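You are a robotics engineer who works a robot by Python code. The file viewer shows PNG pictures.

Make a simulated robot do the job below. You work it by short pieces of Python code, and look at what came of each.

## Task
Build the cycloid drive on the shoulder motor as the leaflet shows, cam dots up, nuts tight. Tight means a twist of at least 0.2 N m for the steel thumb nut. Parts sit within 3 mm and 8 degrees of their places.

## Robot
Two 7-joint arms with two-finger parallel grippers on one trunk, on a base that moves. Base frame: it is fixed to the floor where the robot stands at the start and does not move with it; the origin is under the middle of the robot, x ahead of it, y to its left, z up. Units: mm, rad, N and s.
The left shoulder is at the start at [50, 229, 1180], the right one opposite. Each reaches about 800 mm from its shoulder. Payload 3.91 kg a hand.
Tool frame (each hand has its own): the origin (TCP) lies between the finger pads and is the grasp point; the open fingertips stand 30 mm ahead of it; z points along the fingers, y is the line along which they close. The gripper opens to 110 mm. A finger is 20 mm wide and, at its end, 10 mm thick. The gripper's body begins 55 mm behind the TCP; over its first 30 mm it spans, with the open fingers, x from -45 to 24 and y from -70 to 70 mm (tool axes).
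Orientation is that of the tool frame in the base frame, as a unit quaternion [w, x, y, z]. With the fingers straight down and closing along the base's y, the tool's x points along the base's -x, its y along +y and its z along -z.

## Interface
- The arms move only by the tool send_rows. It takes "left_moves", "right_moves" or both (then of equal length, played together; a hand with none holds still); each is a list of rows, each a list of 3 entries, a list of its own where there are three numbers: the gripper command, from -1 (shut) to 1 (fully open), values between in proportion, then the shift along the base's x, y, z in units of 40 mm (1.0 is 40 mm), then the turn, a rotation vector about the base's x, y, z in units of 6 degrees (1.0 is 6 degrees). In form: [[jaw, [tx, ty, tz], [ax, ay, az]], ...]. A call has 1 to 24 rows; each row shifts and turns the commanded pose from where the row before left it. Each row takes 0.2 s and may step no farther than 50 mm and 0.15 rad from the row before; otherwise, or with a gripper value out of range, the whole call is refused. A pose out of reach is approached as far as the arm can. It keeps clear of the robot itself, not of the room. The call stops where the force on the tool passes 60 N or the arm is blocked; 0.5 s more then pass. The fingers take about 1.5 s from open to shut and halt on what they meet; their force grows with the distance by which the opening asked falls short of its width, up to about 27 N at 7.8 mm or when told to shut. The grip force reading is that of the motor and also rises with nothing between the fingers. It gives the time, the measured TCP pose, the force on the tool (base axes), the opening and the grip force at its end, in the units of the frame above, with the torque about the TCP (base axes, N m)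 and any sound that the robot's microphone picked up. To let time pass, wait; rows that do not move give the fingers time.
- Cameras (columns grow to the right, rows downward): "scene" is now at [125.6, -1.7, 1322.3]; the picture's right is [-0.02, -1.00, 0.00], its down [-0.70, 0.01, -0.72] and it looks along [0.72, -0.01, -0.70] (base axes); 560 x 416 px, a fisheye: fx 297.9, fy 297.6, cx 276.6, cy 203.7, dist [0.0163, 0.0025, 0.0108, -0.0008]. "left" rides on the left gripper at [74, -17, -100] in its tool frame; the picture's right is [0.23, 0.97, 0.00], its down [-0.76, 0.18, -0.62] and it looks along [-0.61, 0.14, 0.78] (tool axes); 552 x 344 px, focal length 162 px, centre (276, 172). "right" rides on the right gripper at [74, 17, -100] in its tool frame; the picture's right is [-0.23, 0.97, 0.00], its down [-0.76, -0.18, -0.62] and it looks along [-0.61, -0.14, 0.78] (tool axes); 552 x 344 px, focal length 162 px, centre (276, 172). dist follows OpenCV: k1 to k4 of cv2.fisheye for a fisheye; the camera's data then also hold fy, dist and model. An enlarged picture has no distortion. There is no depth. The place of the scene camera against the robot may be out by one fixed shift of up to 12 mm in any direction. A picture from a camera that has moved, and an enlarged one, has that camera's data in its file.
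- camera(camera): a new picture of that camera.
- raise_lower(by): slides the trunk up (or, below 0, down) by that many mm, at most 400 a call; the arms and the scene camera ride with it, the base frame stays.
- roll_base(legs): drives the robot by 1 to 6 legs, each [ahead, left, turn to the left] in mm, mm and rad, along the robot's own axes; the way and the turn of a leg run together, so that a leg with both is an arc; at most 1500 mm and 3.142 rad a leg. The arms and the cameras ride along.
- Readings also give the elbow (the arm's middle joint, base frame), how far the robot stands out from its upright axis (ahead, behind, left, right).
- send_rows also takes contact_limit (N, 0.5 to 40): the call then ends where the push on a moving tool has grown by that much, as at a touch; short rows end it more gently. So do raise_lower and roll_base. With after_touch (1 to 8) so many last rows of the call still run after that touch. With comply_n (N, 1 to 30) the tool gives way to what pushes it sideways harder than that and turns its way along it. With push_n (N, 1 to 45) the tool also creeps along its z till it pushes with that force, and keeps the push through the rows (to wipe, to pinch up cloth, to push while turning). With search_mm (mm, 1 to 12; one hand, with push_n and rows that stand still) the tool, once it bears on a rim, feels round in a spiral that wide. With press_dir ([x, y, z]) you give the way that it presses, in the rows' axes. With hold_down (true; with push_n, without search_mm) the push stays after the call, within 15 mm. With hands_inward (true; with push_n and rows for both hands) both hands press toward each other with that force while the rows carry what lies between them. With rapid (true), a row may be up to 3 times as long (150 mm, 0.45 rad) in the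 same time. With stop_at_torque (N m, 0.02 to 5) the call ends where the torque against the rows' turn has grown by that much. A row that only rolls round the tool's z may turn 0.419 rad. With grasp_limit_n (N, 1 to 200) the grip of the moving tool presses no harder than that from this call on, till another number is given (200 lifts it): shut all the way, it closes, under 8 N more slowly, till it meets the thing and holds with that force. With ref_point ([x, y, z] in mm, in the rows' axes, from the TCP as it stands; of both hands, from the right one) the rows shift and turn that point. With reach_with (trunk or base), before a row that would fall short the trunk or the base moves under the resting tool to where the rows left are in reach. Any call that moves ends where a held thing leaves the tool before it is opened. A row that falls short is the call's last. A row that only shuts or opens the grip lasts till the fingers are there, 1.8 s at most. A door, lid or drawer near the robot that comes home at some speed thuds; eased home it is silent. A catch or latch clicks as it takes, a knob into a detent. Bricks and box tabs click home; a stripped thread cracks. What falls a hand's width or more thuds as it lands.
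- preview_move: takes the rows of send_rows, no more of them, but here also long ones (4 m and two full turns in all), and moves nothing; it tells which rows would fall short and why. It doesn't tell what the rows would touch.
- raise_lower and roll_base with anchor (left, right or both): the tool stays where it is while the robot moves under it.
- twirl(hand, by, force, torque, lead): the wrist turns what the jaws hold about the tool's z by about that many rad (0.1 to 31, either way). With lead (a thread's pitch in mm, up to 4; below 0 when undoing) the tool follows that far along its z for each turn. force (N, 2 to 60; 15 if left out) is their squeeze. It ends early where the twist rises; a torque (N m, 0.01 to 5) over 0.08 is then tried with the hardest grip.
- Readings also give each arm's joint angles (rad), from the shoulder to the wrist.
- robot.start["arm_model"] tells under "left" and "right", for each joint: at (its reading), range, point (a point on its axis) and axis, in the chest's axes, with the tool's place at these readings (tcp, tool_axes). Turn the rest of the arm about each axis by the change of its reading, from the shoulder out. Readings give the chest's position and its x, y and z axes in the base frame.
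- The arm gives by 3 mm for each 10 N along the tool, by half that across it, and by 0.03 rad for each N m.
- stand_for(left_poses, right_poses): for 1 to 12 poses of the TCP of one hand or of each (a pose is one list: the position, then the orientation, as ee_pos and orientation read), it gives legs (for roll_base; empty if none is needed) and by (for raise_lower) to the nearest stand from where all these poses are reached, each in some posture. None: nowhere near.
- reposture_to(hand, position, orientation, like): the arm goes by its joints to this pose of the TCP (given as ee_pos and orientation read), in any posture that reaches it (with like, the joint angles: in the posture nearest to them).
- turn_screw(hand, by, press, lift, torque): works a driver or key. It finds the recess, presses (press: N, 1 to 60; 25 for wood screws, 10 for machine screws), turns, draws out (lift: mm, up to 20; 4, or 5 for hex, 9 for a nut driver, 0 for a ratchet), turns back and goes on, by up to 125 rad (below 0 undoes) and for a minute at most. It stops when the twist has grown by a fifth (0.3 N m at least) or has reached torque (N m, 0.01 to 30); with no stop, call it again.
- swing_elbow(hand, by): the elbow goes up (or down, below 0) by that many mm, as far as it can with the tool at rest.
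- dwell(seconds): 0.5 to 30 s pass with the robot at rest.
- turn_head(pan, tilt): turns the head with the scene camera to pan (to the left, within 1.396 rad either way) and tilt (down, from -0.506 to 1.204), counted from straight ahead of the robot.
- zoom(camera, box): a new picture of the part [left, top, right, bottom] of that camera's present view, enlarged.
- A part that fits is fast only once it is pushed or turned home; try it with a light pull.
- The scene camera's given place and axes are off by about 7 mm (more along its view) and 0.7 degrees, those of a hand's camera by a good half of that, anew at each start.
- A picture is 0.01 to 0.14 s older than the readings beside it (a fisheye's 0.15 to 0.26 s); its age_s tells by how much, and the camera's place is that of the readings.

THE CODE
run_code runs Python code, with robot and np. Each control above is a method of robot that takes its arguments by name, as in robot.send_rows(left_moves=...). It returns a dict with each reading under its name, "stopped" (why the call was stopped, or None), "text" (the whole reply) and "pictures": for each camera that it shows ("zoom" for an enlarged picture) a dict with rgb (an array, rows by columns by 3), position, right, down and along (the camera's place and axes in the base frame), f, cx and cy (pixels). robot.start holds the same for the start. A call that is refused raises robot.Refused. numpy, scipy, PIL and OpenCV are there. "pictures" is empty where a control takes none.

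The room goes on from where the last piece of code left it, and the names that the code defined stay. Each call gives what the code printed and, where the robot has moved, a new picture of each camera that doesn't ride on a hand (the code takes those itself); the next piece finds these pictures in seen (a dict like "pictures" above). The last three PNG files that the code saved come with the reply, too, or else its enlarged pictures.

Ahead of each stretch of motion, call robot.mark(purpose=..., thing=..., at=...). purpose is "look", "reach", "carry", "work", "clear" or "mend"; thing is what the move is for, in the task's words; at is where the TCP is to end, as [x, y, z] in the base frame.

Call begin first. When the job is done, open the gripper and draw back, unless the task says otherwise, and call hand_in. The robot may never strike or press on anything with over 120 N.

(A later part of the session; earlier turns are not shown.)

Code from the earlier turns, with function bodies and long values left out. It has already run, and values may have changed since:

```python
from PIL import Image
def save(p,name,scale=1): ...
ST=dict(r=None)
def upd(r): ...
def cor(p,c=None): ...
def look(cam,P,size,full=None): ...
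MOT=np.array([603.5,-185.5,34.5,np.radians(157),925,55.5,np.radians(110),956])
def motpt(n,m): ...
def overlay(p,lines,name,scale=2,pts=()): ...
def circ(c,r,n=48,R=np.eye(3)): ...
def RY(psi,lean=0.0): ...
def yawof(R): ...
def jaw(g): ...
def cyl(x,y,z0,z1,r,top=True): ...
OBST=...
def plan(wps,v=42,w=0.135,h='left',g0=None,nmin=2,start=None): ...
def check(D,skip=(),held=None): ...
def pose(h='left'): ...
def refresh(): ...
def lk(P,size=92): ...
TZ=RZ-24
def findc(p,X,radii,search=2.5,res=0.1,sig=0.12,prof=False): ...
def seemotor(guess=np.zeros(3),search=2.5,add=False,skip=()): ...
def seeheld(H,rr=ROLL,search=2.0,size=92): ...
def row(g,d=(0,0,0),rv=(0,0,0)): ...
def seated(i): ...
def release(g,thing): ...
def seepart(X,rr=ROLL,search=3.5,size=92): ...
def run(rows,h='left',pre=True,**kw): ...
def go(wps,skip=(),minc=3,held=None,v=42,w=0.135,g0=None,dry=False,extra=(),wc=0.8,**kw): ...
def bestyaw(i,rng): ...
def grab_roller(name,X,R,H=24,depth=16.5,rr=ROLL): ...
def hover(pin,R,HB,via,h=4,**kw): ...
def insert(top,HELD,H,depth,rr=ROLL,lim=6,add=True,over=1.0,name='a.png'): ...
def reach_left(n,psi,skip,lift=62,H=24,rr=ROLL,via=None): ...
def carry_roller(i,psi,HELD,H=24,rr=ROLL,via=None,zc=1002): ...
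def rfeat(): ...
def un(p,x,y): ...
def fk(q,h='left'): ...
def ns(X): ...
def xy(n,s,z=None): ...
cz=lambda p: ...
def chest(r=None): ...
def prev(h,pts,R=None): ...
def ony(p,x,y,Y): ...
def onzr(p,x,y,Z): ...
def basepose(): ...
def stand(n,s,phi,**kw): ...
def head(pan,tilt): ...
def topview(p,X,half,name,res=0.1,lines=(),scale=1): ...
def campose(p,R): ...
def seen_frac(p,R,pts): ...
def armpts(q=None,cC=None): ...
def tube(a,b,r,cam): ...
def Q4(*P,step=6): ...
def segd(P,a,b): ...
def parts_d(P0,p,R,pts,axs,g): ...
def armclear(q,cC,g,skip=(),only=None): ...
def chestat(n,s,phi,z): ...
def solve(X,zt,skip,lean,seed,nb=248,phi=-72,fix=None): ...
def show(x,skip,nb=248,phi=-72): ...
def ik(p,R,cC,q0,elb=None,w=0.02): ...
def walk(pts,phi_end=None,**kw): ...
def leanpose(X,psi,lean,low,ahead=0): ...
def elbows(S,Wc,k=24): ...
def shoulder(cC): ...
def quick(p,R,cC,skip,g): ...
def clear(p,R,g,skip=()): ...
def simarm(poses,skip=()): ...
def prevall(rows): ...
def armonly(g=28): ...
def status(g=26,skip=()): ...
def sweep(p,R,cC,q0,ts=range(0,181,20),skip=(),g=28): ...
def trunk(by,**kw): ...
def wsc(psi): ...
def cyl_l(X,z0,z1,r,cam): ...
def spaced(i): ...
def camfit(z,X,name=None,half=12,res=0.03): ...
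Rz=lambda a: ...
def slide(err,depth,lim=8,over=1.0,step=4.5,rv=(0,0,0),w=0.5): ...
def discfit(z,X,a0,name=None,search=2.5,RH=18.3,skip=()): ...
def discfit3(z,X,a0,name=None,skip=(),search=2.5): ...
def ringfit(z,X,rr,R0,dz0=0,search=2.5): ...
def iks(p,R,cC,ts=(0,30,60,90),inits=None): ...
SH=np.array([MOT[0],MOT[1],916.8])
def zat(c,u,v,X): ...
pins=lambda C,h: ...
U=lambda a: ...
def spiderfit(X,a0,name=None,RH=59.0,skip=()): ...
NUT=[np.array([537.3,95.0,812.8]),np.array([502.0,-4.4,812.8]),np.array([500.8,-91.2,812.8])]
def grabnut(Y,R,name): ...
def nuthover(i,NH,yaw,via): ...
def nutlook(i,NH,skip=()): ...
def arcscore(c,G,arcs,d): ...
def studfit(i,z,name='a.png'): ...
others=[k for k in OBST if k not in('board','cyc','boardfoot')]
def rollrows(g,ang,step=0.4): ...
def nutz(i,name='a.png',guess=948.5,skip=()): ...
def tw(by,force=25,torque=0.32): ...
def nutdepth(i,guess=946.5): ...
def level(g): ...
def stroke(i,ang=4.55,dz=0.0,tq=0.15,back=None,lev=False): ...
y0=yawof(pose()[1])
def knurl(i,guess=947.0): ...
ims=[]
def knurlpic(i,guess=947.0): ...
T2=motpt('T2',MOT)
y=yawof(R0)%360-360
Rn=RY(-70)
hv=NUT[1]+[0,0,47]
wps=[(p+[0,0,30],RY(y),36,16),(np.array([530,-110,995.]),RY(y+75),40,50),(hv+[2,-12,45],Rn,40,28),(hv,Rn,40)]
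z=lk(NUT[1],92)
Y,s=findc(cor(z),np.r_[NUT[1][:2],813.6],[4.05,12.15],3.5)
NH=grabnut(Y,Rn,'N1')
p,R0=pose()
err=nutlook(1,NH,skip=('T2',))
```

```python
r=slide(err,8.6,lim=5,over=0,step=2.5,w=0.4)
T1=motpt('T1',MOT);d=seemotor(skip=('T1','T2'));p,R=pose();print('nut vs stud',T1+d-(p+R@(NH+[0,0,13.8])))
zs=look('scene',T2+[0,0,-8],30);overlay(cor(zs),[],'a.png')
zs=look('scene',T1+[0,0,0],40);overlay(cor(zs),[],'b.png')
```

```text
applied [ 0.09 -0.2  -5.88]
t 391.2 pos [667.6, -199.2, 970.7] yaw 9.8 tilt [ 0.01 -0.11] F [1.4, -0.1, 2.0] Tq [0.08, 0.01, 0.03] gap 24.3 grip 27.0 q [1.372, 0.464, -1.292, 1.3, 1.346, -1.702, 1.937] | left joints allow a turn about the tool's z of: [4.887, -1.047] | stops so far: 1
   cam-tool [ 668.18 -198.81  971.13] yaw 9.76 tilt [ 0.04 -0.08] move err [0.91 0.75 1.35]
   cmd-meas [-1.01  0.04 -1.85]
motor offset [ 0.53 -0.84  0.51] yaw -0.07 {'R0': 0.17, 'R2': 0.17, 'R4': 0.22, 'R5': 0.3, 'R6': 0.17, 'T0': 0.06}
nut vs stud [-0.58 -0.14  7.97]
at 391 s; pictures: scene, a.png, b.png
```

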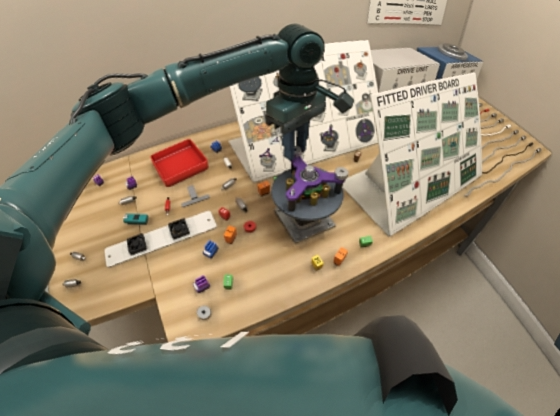

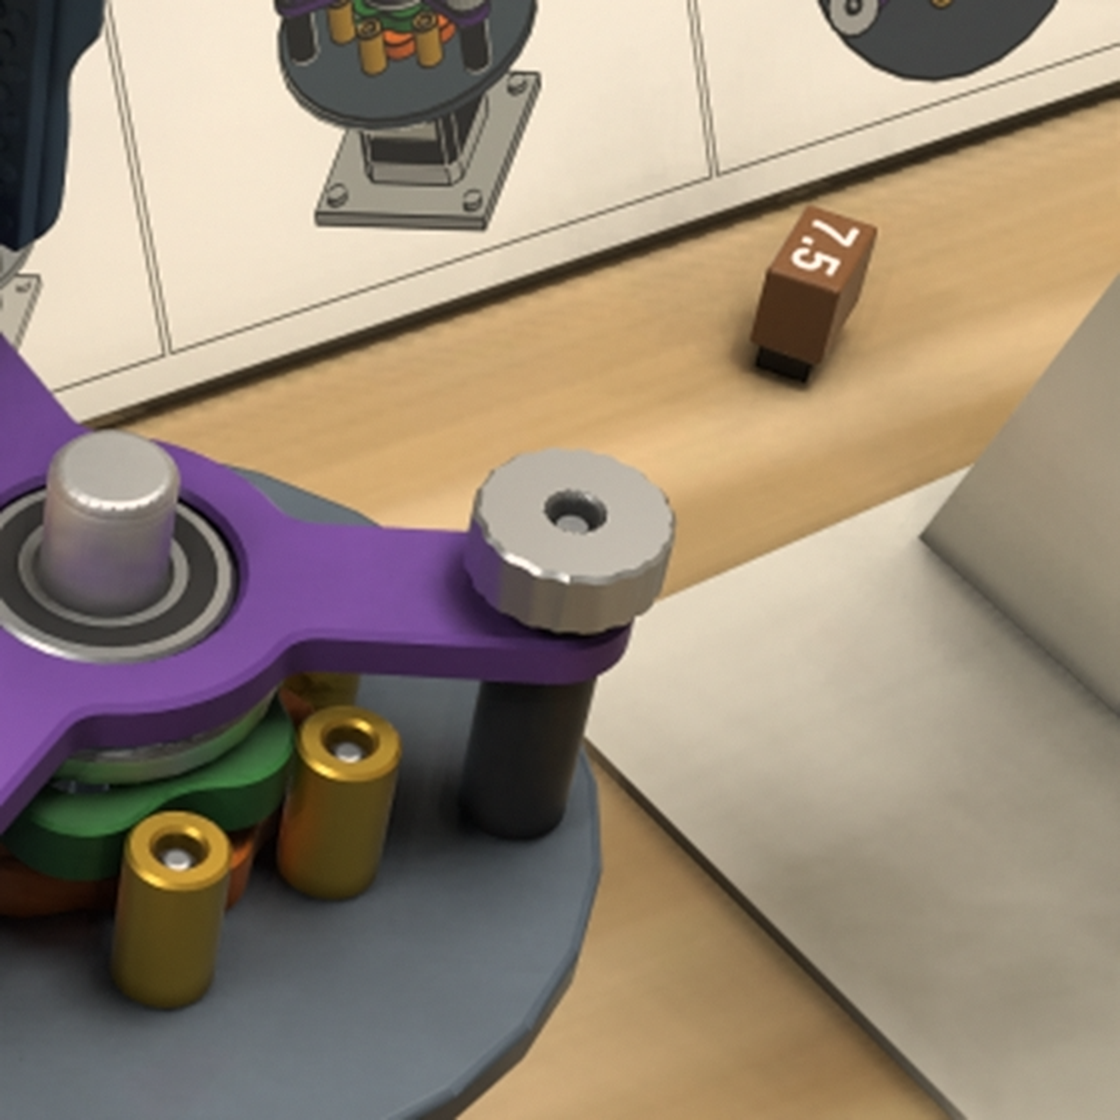

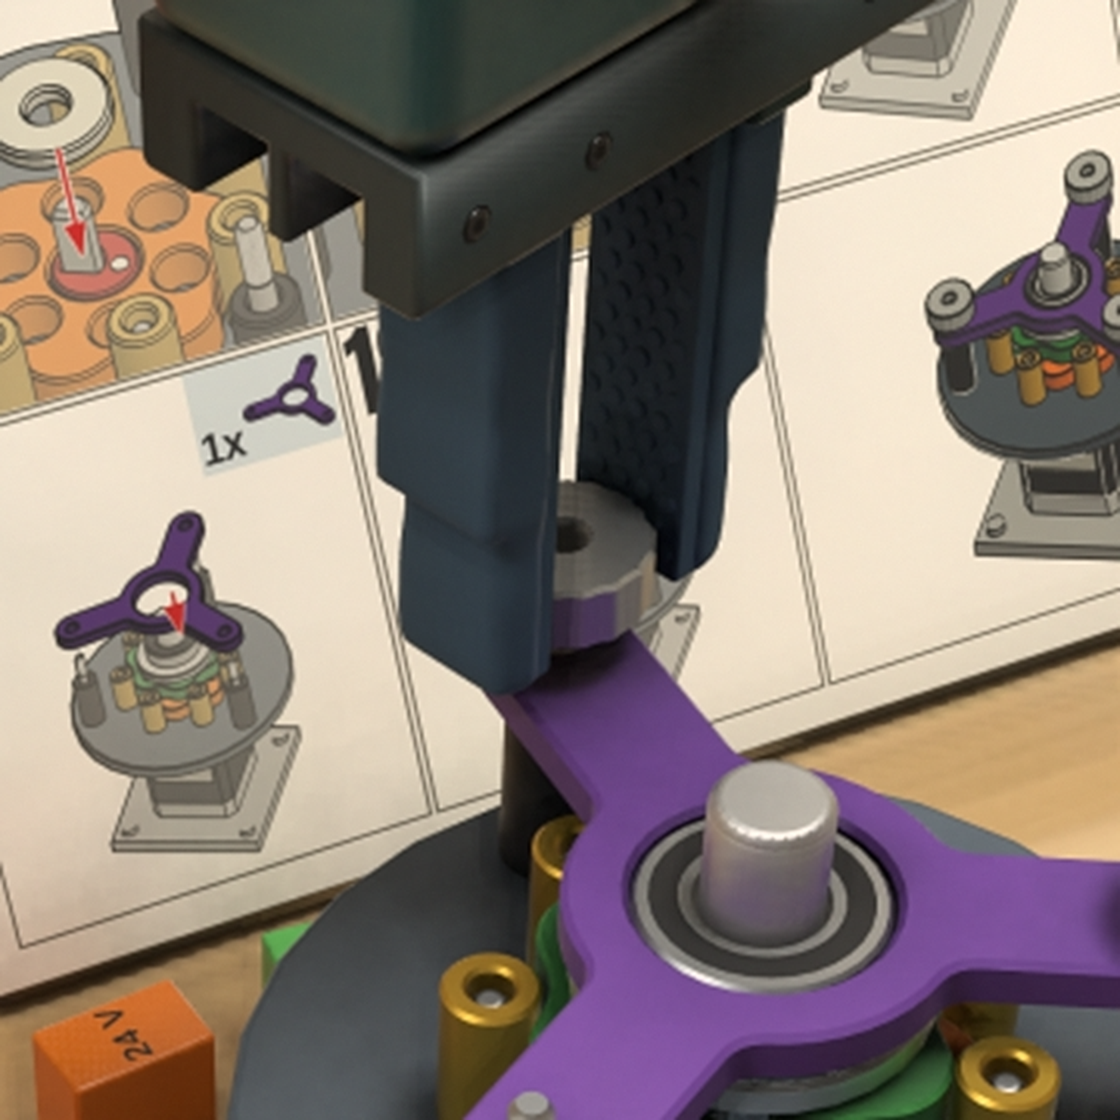

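```python
print(min(clear(p-[0,0,5],RY(yw),39,('T1','spider','sp1'))[0] for yw in range(0,360,15)),min(clear(p-[0,0,5],RY(yw),39,others)[0] for yw in range(0,360,10)))
robot.mark(purpose='work',thing='steel thumb nut',at=[float(x) for x in p-[0,0,3.5]])
r=tw(27,force=20,torque=0.25)
h=nutdepth(1,947.5);print(ST['r']['left_elbow'])
```

```text
(11.7, 'bearing', 'tip') (33.8, 'board', 'cam')
t 449.7 pos [667.5, -199.5, 966.8] yaw 109.4 tilt [-0.17 -0.44] F [0.1, -0.2, 0.1] Tq [0.01, -0.01, 0.0] gap 39.5 grip 0.1 q [1.243, 0.422, -1.075, 1.302, 1.18, -1.81, -2.649] | left_mean force: [0.0, 0.1, -0.08] | stops so far: 1 | fingers rolled: 20.246 | strokes: 7
['stops so far: 1', 'fingers rolled: 20.246', 'strokes: 7']
   nut top above stud tip 3.34 (score 0.65)
[696.4, 93.4, 1091.0]
at 450 s; pictures: scene, a.png
```

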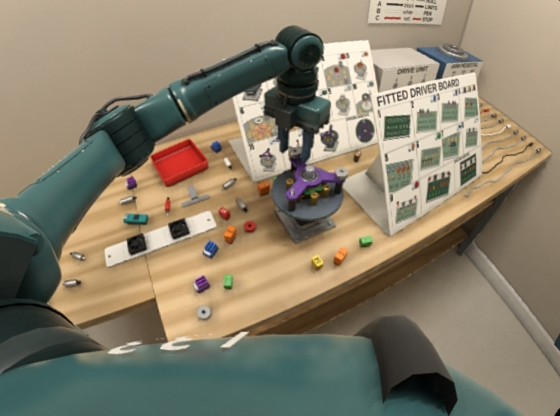

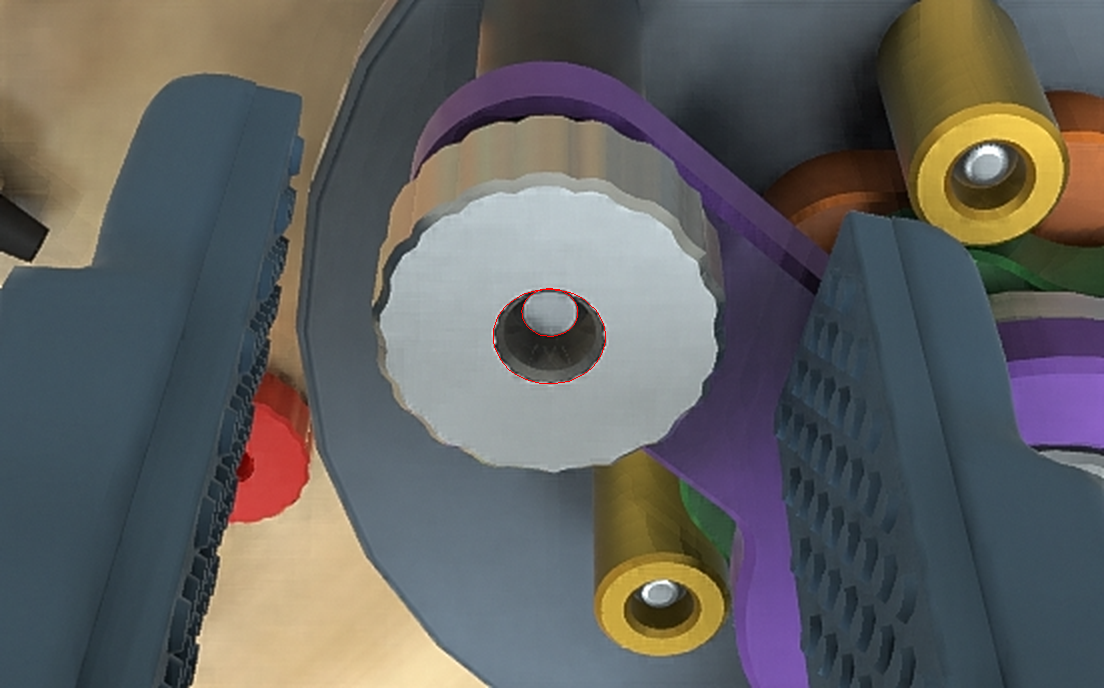

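```python
r=tw(8,force=20,torque=0.25);print(r['stopped'])
h=nutdepth(1,947.2)
```

```text
t 492.6 pos [668.0, -199.0, 965.1] yaw -135.6 tilt [-0.74 -0.3 ] F [0.3, 0.2, -0.2] Tq [-0.02, -0.03, -0.02] gap 38.3 grip 0.0 q [1.101, 0.328, -0.81, 1.299, 0.948, -1.95, -0.728] STOP the twist at the wrist rose to the torque asked for | left_mean force: [0.07, -0.17, 0.01] | stops so far: 1 | fingers rolled: 7.313 | strokes: 5 | stopped: the twist at the wrist rose to the torque asked for
['stops so far: 1', 'fingers rolled: 7.313', 'strokes: 5', 'stopped: the twist at the wrist rose to the torque asked for']
the twist at the wrist rose to the torque asked for
   nut top above stud tip 2.51 (score 0.64)
at 493 s; pictures: scene, a.png
```

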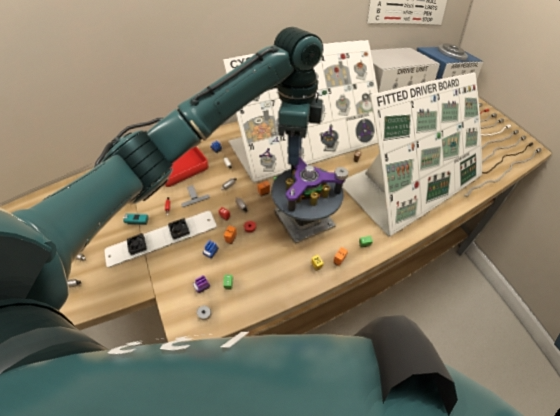

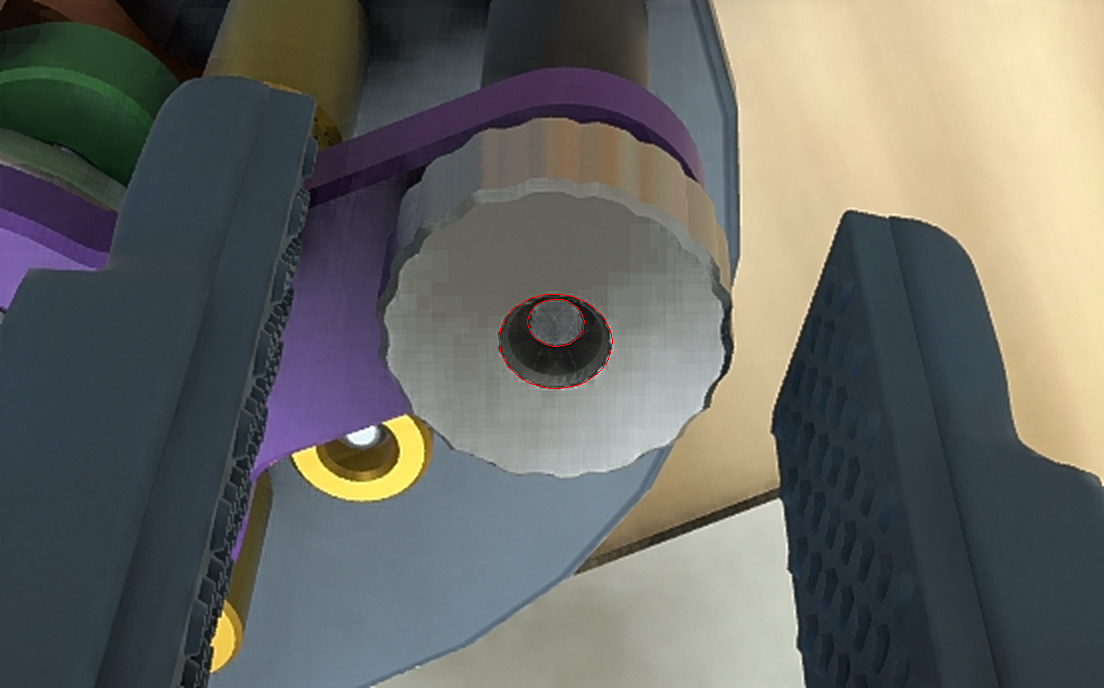

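```python
def snug(i):
    a_=knurlpic(i)
    r=upd(robot.send_rows(left_moves=[row(-1)]+rollrows(-1,0.5,0.05),stop_at_torque=0.3));refresh();ST['cmd']=pose()[0].copy()
    print('Tq',r['left_torque'],'F',r['left_wrist_force'],'yaw',yawof(pose()[1]),r['stopped'],r['left_elbow'])
    b_=knurlpic(i);nutdepth(i,947);Image.fromarray(np.hstack([a_,b_])).save('a.png')
snug(1)
```

```text
Tq [-0.02, 0.03, -0.09] F [-0.5, 0.6, -0.1] yaw -139.75353535373506 stopped in row 4 (left hand): the torque grew by the amount asked; the commanded pose is now the measured one [677.0, 87.2, 1063.8]
   nut top above stud tip 2.50 (score 0.66)
at 494 s; pictures: scene, a.png
```

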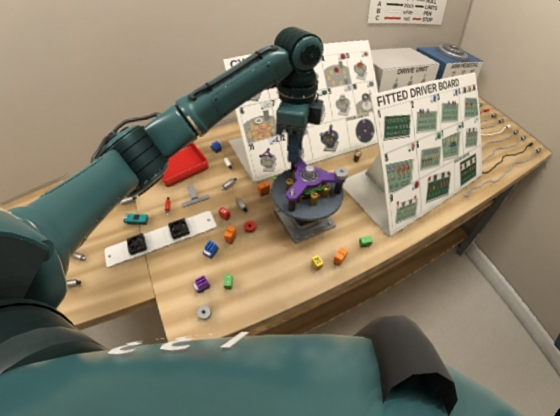

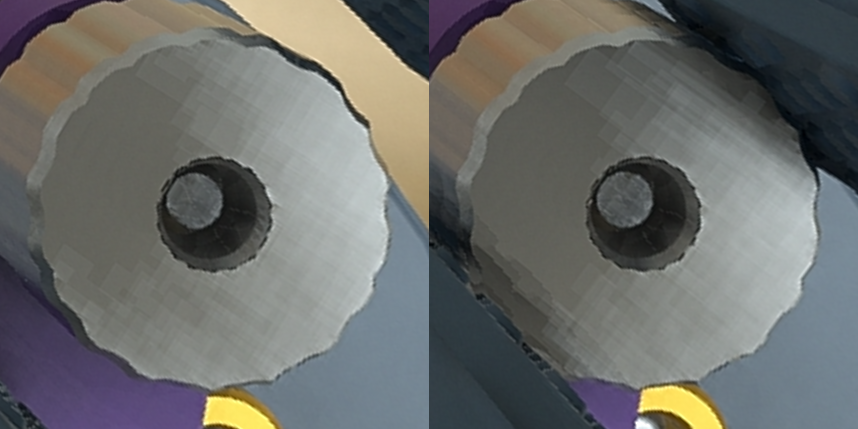

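```python
def peak(i,n=6,goal=0.27):
    a_=knurlpic(i)
    for k in range(n):
        r=upd(robot.send_rows(left_moves=rollrows(-1,0.07,0.035)));refresh();print('yaw %.1f'%yawof(pose()[1]),'Tq',r['left_torque'],'F',r['left_wrist_force'],'gap',r['left_finger_gap'])
        if r['left_torque'][2]>=goal: break
    ST['cmd']=pose()[0].copy();b_=knurlpic(i);nutdepth(i,947);Image.fromarray(np.hstack([a_,b_])).save('a.png')
peak(1)
```

```text
yaw -143.1 Tq [0.03, 0.0, 0.26] F [-0.6, -0.5, 1.2] gap 24.5
yaw -147.6 Tq [-0.02, -0.02, 0.16] F [-0.1, 1.0, 0.0] gap 24.8
yaw -151.4 Tq [-0.02, -0.01, 0.21] F [0.1, 0.4, 0.7] gap 24.9
yaw -155.4 Tq [-0.01, 0.02, 0.15] F [-0.1, 0.9, -0.2] gap 24.9
yaw -159.6 Tq [0.01, 0.03, 0.1] F [0.2, -0.3, 0.1] gap 24.9
yaw -163.6 Tq [0.03, 0.08, 0.08] F [-1.4, 2.3, 1.0] gap 24.6
   nut top above stud tip 2.57 (score 0.73)
at 499 s; pictures: scene, a.png
```

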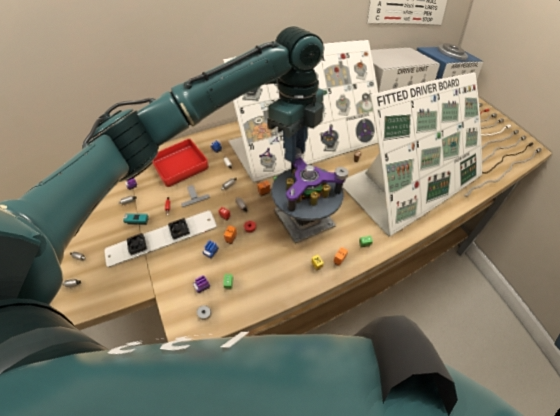

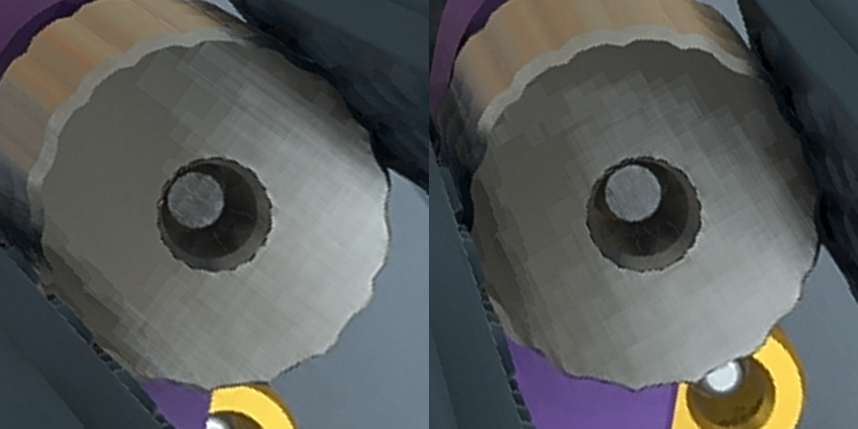

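```python
release(36,'steel thumb nut');OBST['nut1']=cyl(T1[0],T1[1],936,947.2,13)
robot.mark(purpose='reach',thing='steel thumb nut',at=[float(x) for x in NUT[0]+[0,0,21]])
trunk(55)
p,R0=pose();y=yawof(R0);Rn=RY(-85);hv=NUT[0]+[0,0,47]
wps=[(np.array([590,10,975.]),RY(-105),40,70),(hv+[4,-6,32],Rn,40,22),(hv,Rn,40)]
rows,poses,D=plan(wps,g0=36,v=38);print(len(rows),check(D,('N0',)));print(prevall(rows+[row(jaw(34),(0,0,-26))]))
print(ST['r']['left_elbow'])
```

```text
t 499.3 pos [668.2, -198.4, 965.3] yaw -163.6 tilt [-0.42 -0.29] F [0.1, 0.0, -0.5] Tq [0.0, 0.02, -0.02] gap 36.6 grip 0.0 q [1.218, 0.407, -1.033, 1.295, 1.145, -1.831, -1.147] | left_mean force: [-0.8, 0.9, -0.05] | left joints allow a turn about the tool's z of: [1.92, -4.189] | stops so far: 1
   cam-tool [ 667.94 -198.69  966.17] yaw -163.61 tilt [-0.44 -0.3 ] move err [ 0.71 -0.07  0.67]
   cmd-meas [-0.5   0.05 -0.47]
t 500.5 pos [666.3, -198.1, 1019.9] yaw -163.6 tilt [-0.42 -0.29] F [1.2, -0.2, 0.0] Tq [-0.01, 0.01, 0.01] gap 36.6 grip 0.0 q [1.223, 0.41, -1.044, 1.295, 1.154, -1.827, -1.141] | stops so far: 1 chest z 1229.9 [615.0, 295.0, 411.0, 590.0]
14 [(34.1, 'nut1', 'tip', (650.0, -154.0, 1011.0)), (39.4, 'T1', 'tip', (656.0, -169.0, 1014.0)), (43.6, 'T0', 'tip', (639.0, -124.0, 1004.0)), (45.6, 'stub', 'tip', (650.0, -154.0, 1011.0))]
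every row is in reach
[692.6, 93.4, 1143.3]
at 501 s; pictures: scene
```

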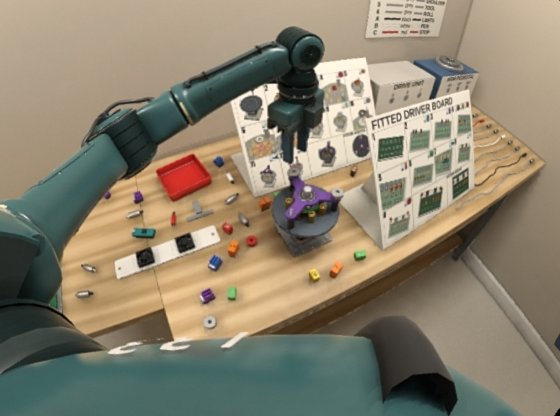

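```python
go(wps,g0=36,skip=('N0',),v=38)
z=lk(NUT[0],92);Y,s=findc(cor(z),np.r_[NUT[0][:2],813.8],[4.05,12.15],3.5);print(Y,s);overlay(cor(ST['f']),[circ(Y,12.2),(circ(np.r_[Y[:2],TZ],34),(0,0,255))],'a.png');print(ST['r']['left_elbow'])
```

```text
14 rows; clear [(34.1, 'nut1', 'tip', (650.0, -154.0, 1011.0)), (39.4, 'T1', 'tip', (656.0, -169.0, 1014.0)), (43.6, 'T0', 'tip', (639.0, -124.0, 1004.0)), (45.6, 'stub', 'tip', (650.0, -154.0, 1011.0))]
t 503.7 pos [537.8, 95.8, 860.1] yaw -85.1 tilt [-0.07 -0.25] F [-0.1, 0.0, 0.2] Tq [0.01, 0.0, -0.01] gap 40.6 grip 0.1 q [0.513, 1.075, -1.253, 2.395, 0.784, -1.48, 0.756] | left joints allow a turn about the tool's z of: [4.014, -3.142] | stops so far: 1
   cam-tool [538.02  96.45 860.31] yaw -85.12 tilt [-0.01 -0.33] move err [0.72 1.45 0.51]
   cmd-meas [-0.5  -1.01 -0.36]
[537.42  95.8  813.8 ] 0.5337974240952844
[711.0, 339.3, 1090.9]
at 504 s; pictures: scene, a.png
```

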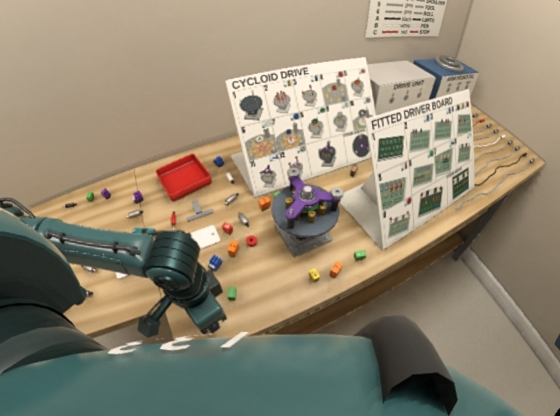

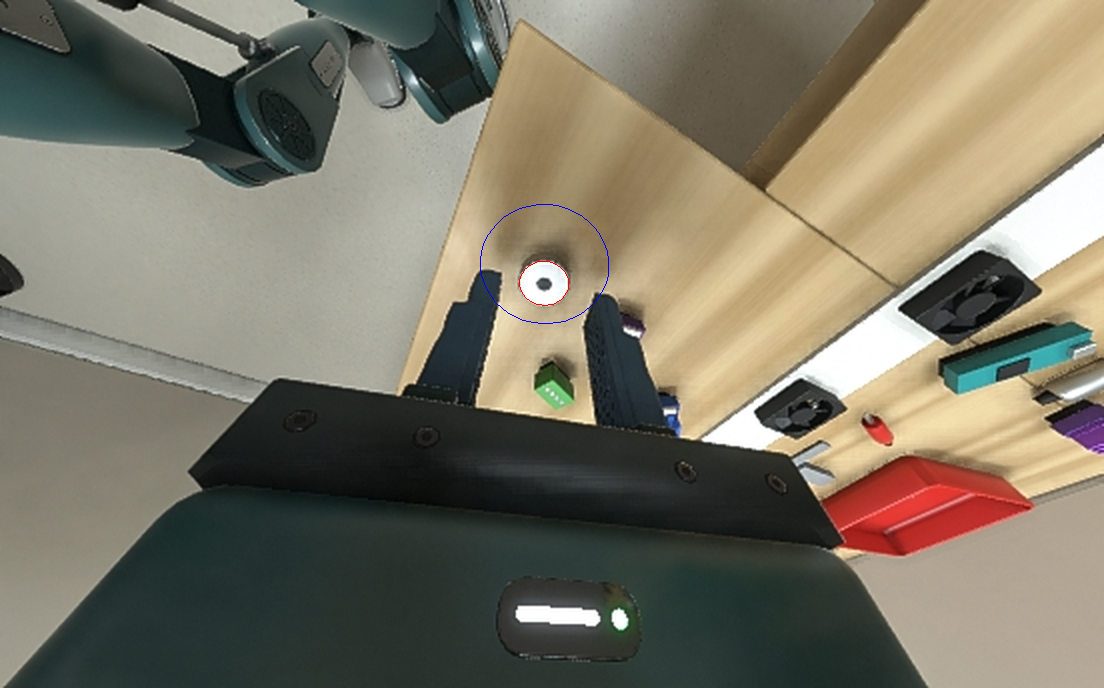

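```python
NH=grabnut(Y,Rn,'N0');p,R0=pose()
T=nuthover(0,NH,10,[(p+[6,-14,62],RY(-78),0,35),(np.array([574,-40,995.]),RY(-30),0,60)])
err=nutlook(0,NH,skip=('T1','T2'))
save(ST['f'],'c.png')
```

```text
4 rows; clear []
t 505.3 pos [537.2, 96.3, 833.0] yaw -85.1 tilt [0.32 0.18] F [0.6, 0.3, 0.9] Tq [-0.01, 0.01, -0.01] gap 24.2 grip 27.2 q [0.478, 1.04, -1.281, 2.323, 0.724, -1.442, 0.742] | left joints allow a turn about the tool's z of: [4.189, -3.491] | stops so far: 1
   cam-tool [537.44  95.82 834.18] yaw -85.16 tilt [0.28 0.1 ] move err [-0.24 -0.48 -0.3 ]
   cmd-meas [-0.19 -0.37 -0.04]
  peaks [(3.05, 0.12), (4.05, 0.56), (12.2, 0.26), (12.75, 0.14), (12.9, 0.14)]
held [ 0.26 -0.01 20.38] 0.41
16 rows; clear [(12.8, 'T0', 'tip', (589.0, -133.0, 984.0)), (20.9, 'spider', 'tip', (589.0, -133.0, 984.0)), (27.1, 'stub', 'tip', (589.0, -133.0, 984.0)), (48.2, 'sp0', 'tip', (583.0, -95.0, 1002.0))]
t 509.0 pos [591.6, -131.9, 982.3] yaw 10.0 tilt [ 0.15 -0.45] F [-0.3, 0.4, -0.6] Tq [-0.02, -0.01, -0.01] gap 24.1 grip 27.1 q [1.169, 0.571, -1.234, 1.749, 1.25, -1.728, 2.238] | left joints allow a turn about the tool's z of: [5.236, -0.873] | stops so far: 1
   cam-tool [ 591.67 -132.42  982.56] yaw 9.99 tilt [ 0.17 -0.42] move err [ 2.08  0.14 -1.04]
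   cmd-meas [-1.58 -0.36  0.7 ]
motor offset [ 0.33  0.61 -1.11] yaw 0.06 {'R0': 0.06, 'R6': 0.06}
held [ 0.26 -0.01 20.38] err [-1.95  0.33 -5.11]
at 509 s; pictures: scene, a.png, b.png, c.png
```

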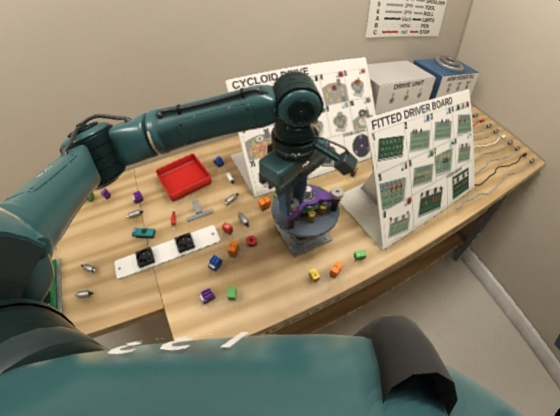

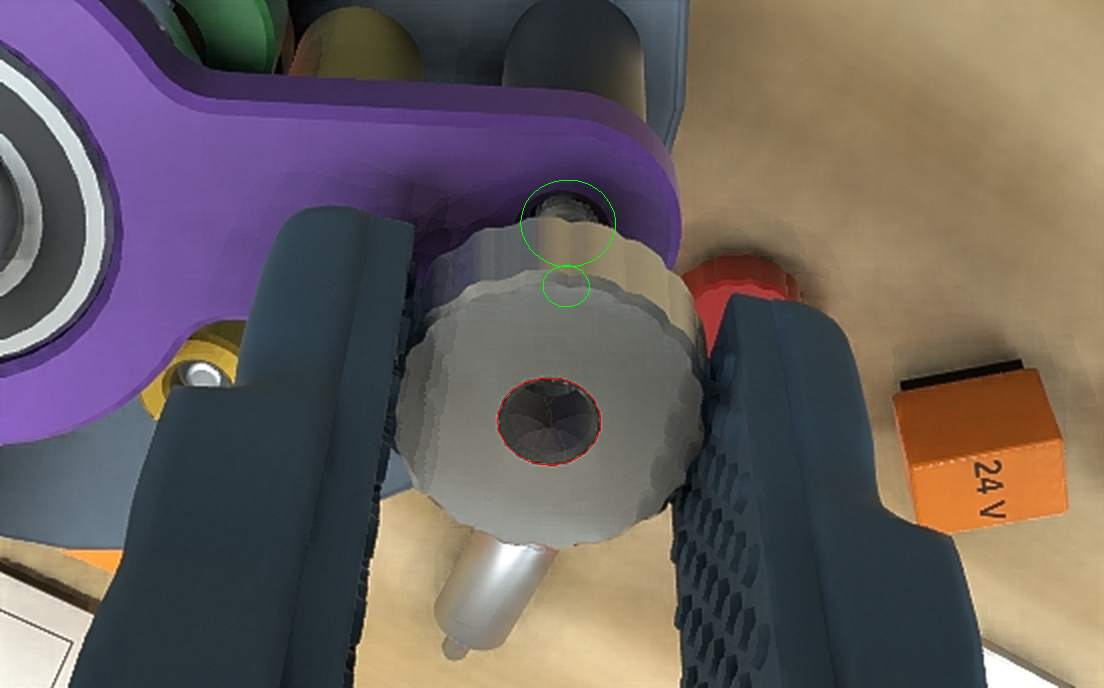

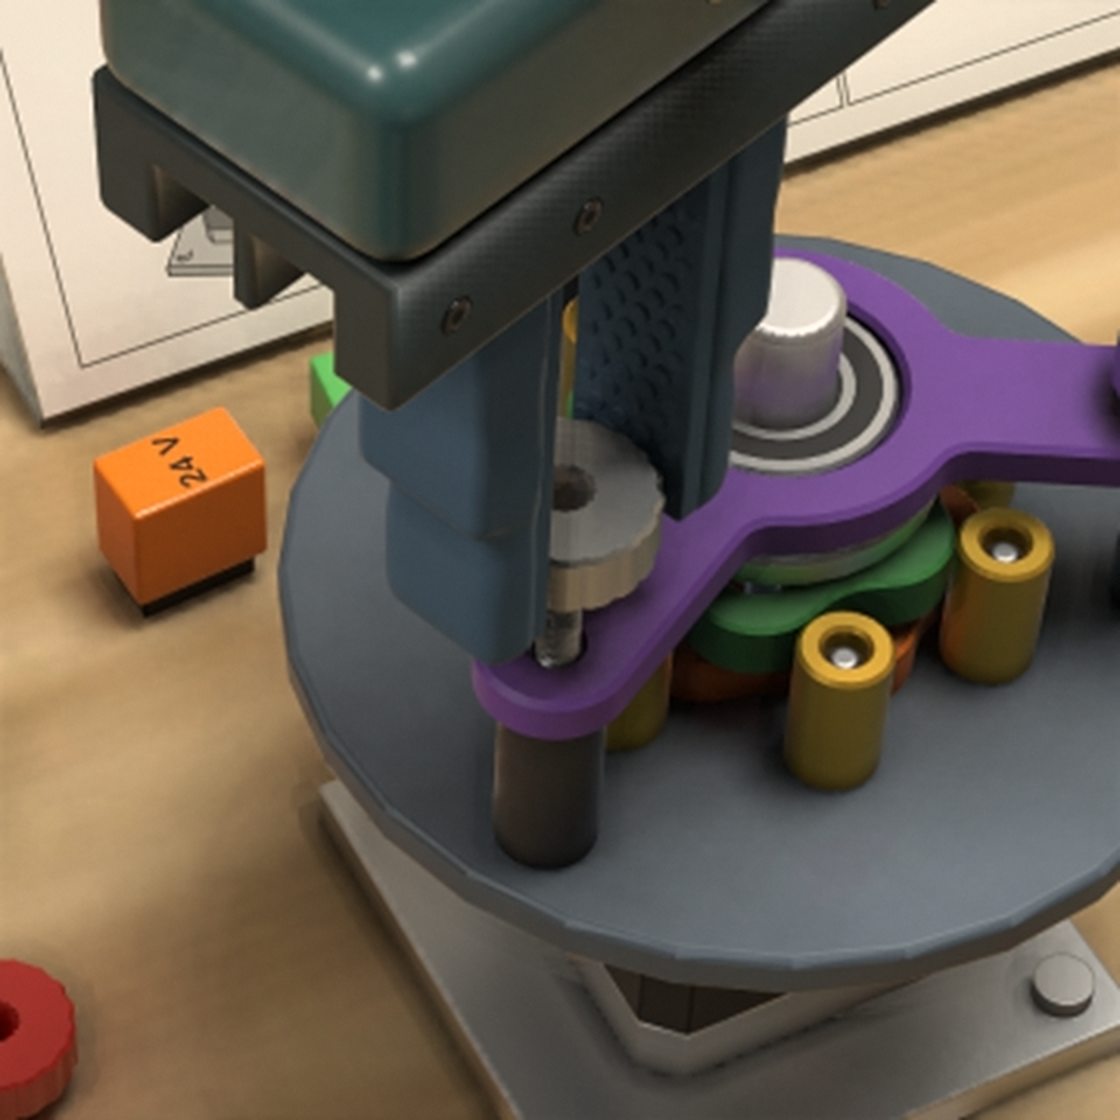

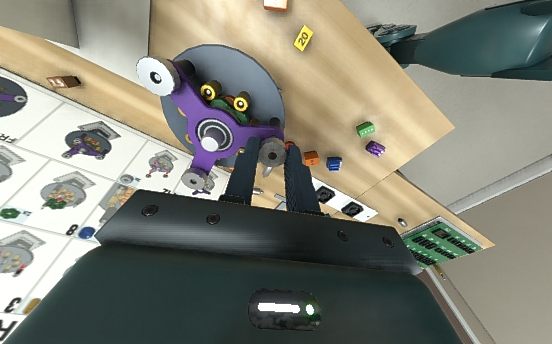

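```python
r=slide(err,8.6,lim=5,over=0,step=2.5,w=0.45,rv=(0.2,0.1,0))
T0=motpt('T0',MOT);d=seemotor(skip=('T0','T1','T2'));p,R=pose();print('nut vs stud',T0+d-(p+R@(NH+[0,0,13.8])))
zs=look('scene',T0+[0,0,0],40);overlay(cor(zs),[],'a.png')
print(min(clear(p-[0,0,5],RY(yw),39,('T0','spider','sp0'))[0] for yw in range(0,360,15)),min(clear(p-[0,0,5],RY(yw),39,[k for k in OBST if k not in('board','cyc')])[0] for yw in range(0,360,10)))
```

```text
applied [-1.24  0.49 -5.42]
t 510.6 pos [588.9, -132.7, 969.7] yaw 10.1 tilt [-0.1  -0.12] F [0.5, 0.5, 1.7] Tq [0.02, -0.03, 0.0] gap 24.2 grip 27.0 q [1.148, 0.565, -1.243, 1.737, 1.236, -1.71, 2.231] | left joints allow a turn about the tool's z of: [5.236, -0.873] | stops so far: 1
   cam-tool [ 589.4  -132.69  971.47] yaw 10.01 tilt [-0.16 -0.07] move err [-1.03 -0.76  2.93]
   cmd-meas [-0.39  0.28 -1.56]
motor offset [-0.33  0.19 -0.13] yaw 0.05 {'R0': 0.05, 'R6': 0.05}
nut vs stud [-0.2   0.06  6.97]
(11.5, 'bearing', 'tip') (89.3, 'board', 'cam')
at 511 s; pictures: scene, a.png
```

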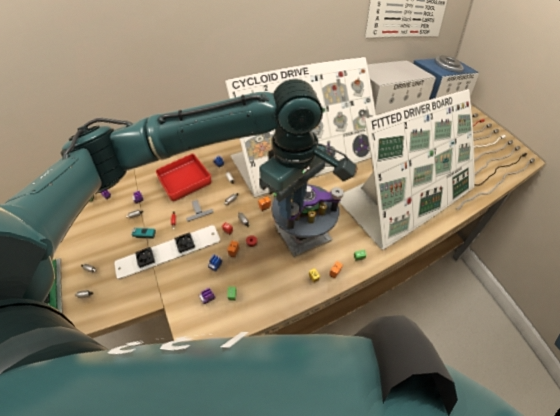

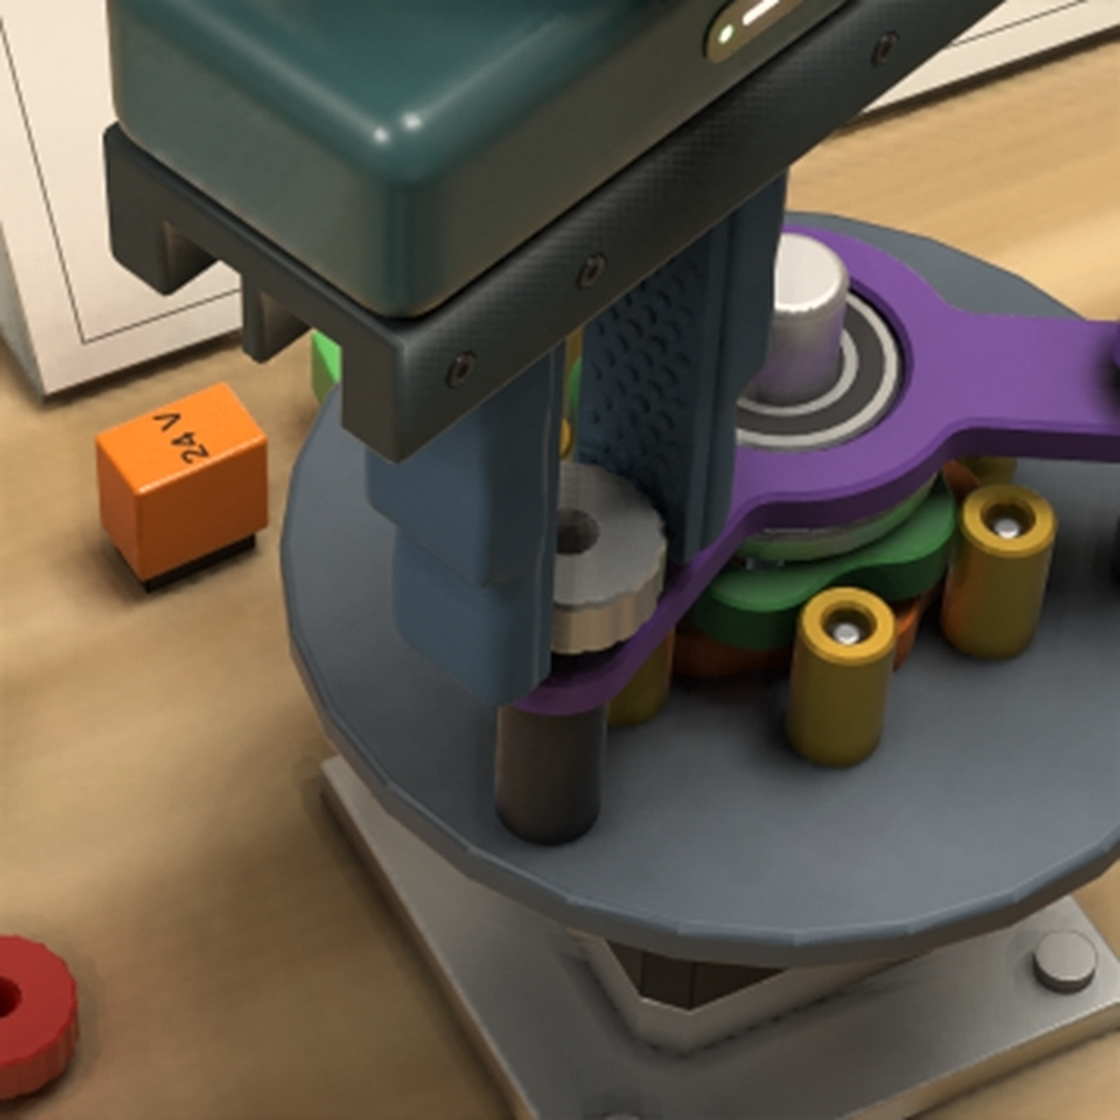

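```python
robot.mark(purpose='work',thing='steel thumb nut',at=[float(x) for x in p-[0,0,4]])
r=tw(31,force=20,torque=0.25)
h=nutdepth(0,947.5);print(ST['r']['left_elbow'],pose()[0])
```

```text
t 569.2 pos [589.0, -133.4, 966.9] yaw 89.7 tilt [-0.08  0.57] F [0.4, -0.3, 0.7] Tq [0.02, 0.02, -0.04] gap 38.6 grip 0.0 q [1.155, 0.562, -1.26, 1.726, 1.243, -1.705, -2.66] | left_mean force: [0.07, -0.08, -0.16] | stops so far: 1 | fingers rolled: 20.595 | strokes: 7
['stops so far: 1', 'fingers rolled: 20.595', 'strokes: 7']
   nut top above stud tip 3.29 (score 0.75)
[711.9, 139.6, 1124.7] [ 588.62 -133.51  967.11]
at 569 s; pictures: scene, a.png
```

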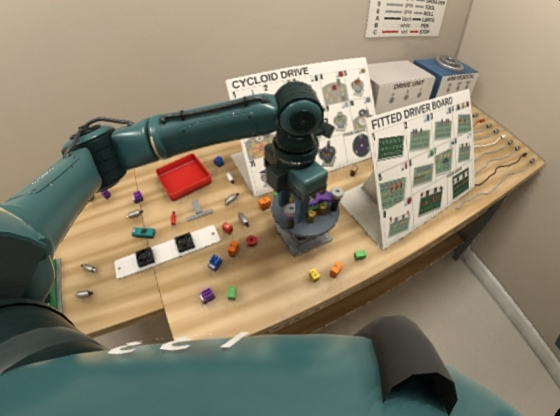

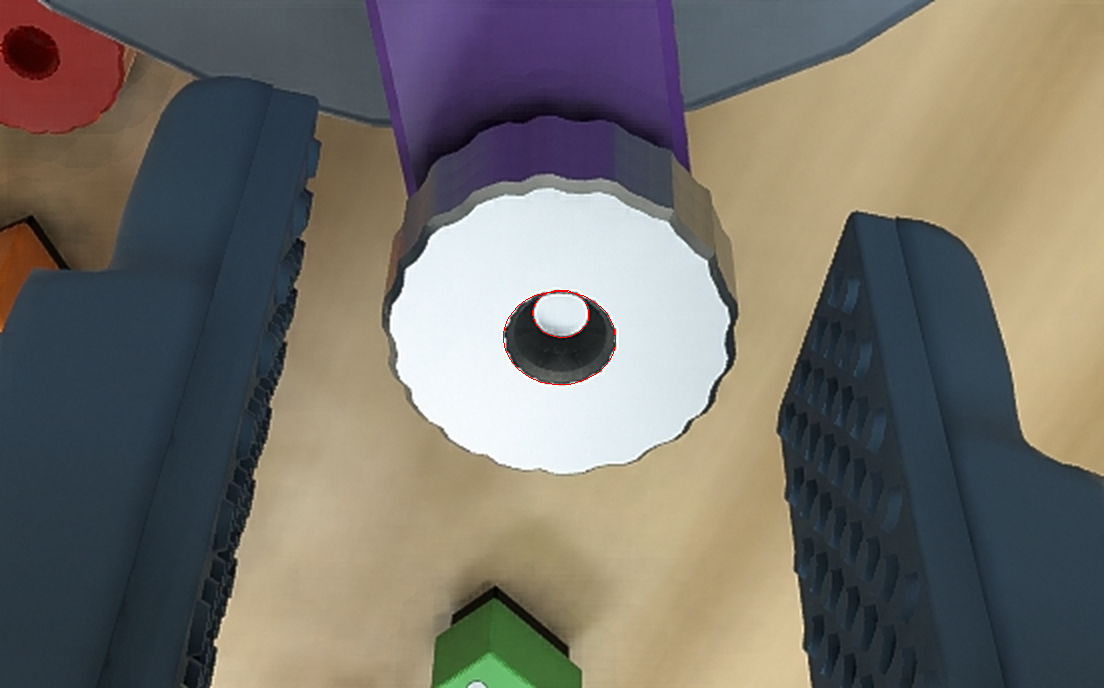

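```python
r=tw(8.5,force=20,torque=0.25)
h=nutdepth(0,947.2);print(pose()[0],yawof(pose()[1]))
```

```text
t 605.7 pos [588.1, -133.3, 964.7] yaw 142.9 tilt [-0.14  0.65] F [0.5, -0.1, 0.6] Tq [0.03, -0.02, -0.03] gap 38.8 grip 0.2 q [1.07, 0.532, -1.148, 1.724, 1.171, -1.78, -1.761] | left_mean force: [-0.05, 0.25, -0.25] | stops so far: 1 | fingers rolled: 8.5 | strokes: 4
['stops so far: 1', 'fingers rolled: 8.5', 'strokes: 4']
   nut top above stud tip 2.74 (score 0.67)
[ 588.91 -132.86  966.18] 142.92601228539547
at 606 s; pictures: scene, a.png
```

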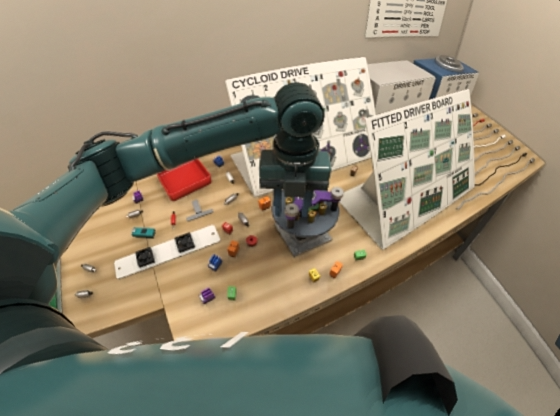

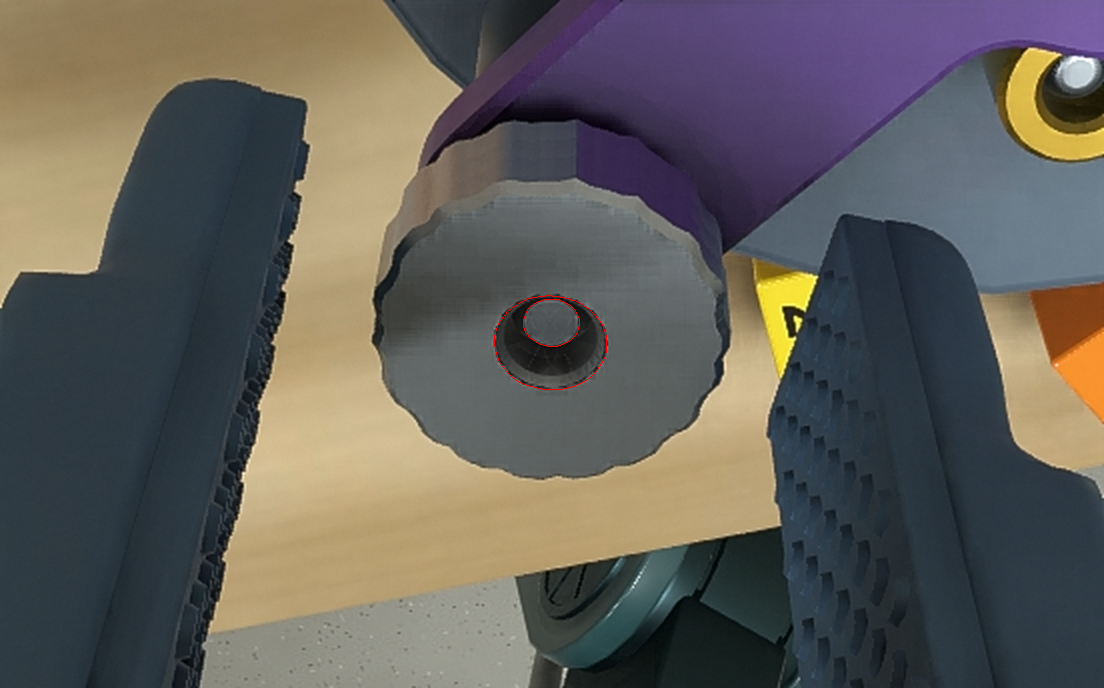

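```python
r=upd(robot.send_rows(left_moves=[row(-1)]));refresh();print(r['left_torque'],r['left_wrist_force'],r['left_finger_gap'])
peak(0,n=8,goal=0.25)
```

```text
[-0.01, -0.02, 0.02] [-1.2, -0.2, 0.0] 24.6
yaw 139.3 Tq [0.0, 0.0, 0.31] F [0.1, 1.3, 0.5] gap 24.5
   nut top above stud tip 2.63 (score 0.65)
at 607 s; pictures: scene, a.png
```

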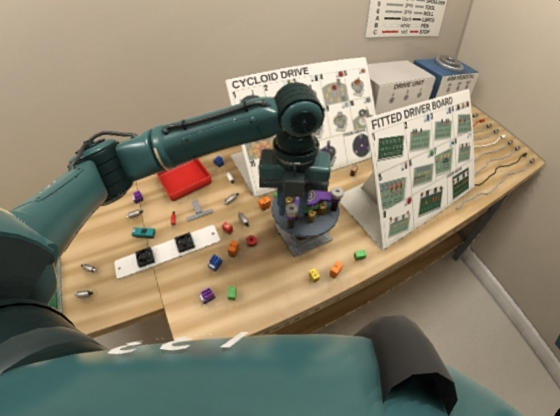

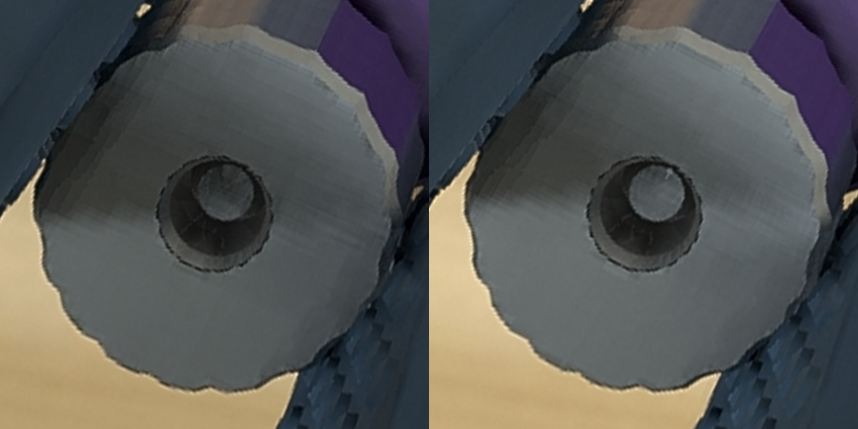

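```python
release(38,'steel thumb nut');OBST['nut0']=cyl(T0[0],T0[1],936,947.2,13)
p,R0=pose();y=yawof(R0);end=np.array([650,30,1075.])
robot.mark(purpose='clear',thing='cycloid drive',at=[float(x) for x in end])
go([(p+[0,0,60],RY(y),50,30),(end,RY(y+50),105)],g0=38,skip=('T0','nut0','spider'),v=36)
zs=look('scene',SH+[0,0,0],75);overlay(cor(zs),[],'a.png')
zl=lk(SH+[0,0,15],150);overlay(cor(zl),[],'b.png')
full=robot.camera(camera='scene')['pictures']['scene'];Image.fromarray(full['rgb'].astype('uint8')).resize((1400,1040),Image.LANCZOS).save('c.png')
```

```text
t 607.7 pos [588.2, -133.4, 964.7] yaw 138.7 tilt [-0.16  0.55] F [-0.3, 0.9, -0.7] Tq [0.0, 0.03, 0.02] gap 38.8 grip 0.0 q [1.075, 0.536, -1.157, 1.724, 1.175, -1.773, -1.831] | left_mean force: [-0.24, 0.02, 0.07] | left joints allow a turn about the tool's z of: [1.222, -4.887] | stops so far: 1
   cam-tool [ 588.47 -133.31  965.54] yaw 138.72 tilt [-0.1   0.53] move err [ 0.06 -0.37  0.01]
   cmd-meas [-0.04  0.26 -0.01]
10 rows; clear [(15.6, 'sp0', 'tip', (588.0, -133.0, 966.0)), (19.5, 'roll0', 'tip', (588.0, -133.0, 966.0)), (21.0, 'roll1', 'tip', (588.0, -133.0, 966.0)), (26.8, 'bearing', 'tip', (588.0, -133.0, 972.0))]
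t 610.3 pos [649.1, 29.1, 1075.5] yaw -171.4 tilt [-0.21 -0.25] F [0.0, -0.6, -0.2] Tq [-0.04, -0.01, -0.01] gap 105.2 grip 0.1 q [1.241, 1.148, -1.058, 2.208, 1.588, -1.813, -0.997] | left joints allow a turn about the tool's z of: [1.92, -4.014] | stops so far: 1
   cam-tool [ 649.52   30.03 1075.72] yaw -171.43 tilt [-0.2  -0.25] move err [-0.51  0.24  0.72]
   cmd-meas [ 0.33  0.01 -0.51]
at 610 s; pictures: scene, a.png, b.png, c.png
```

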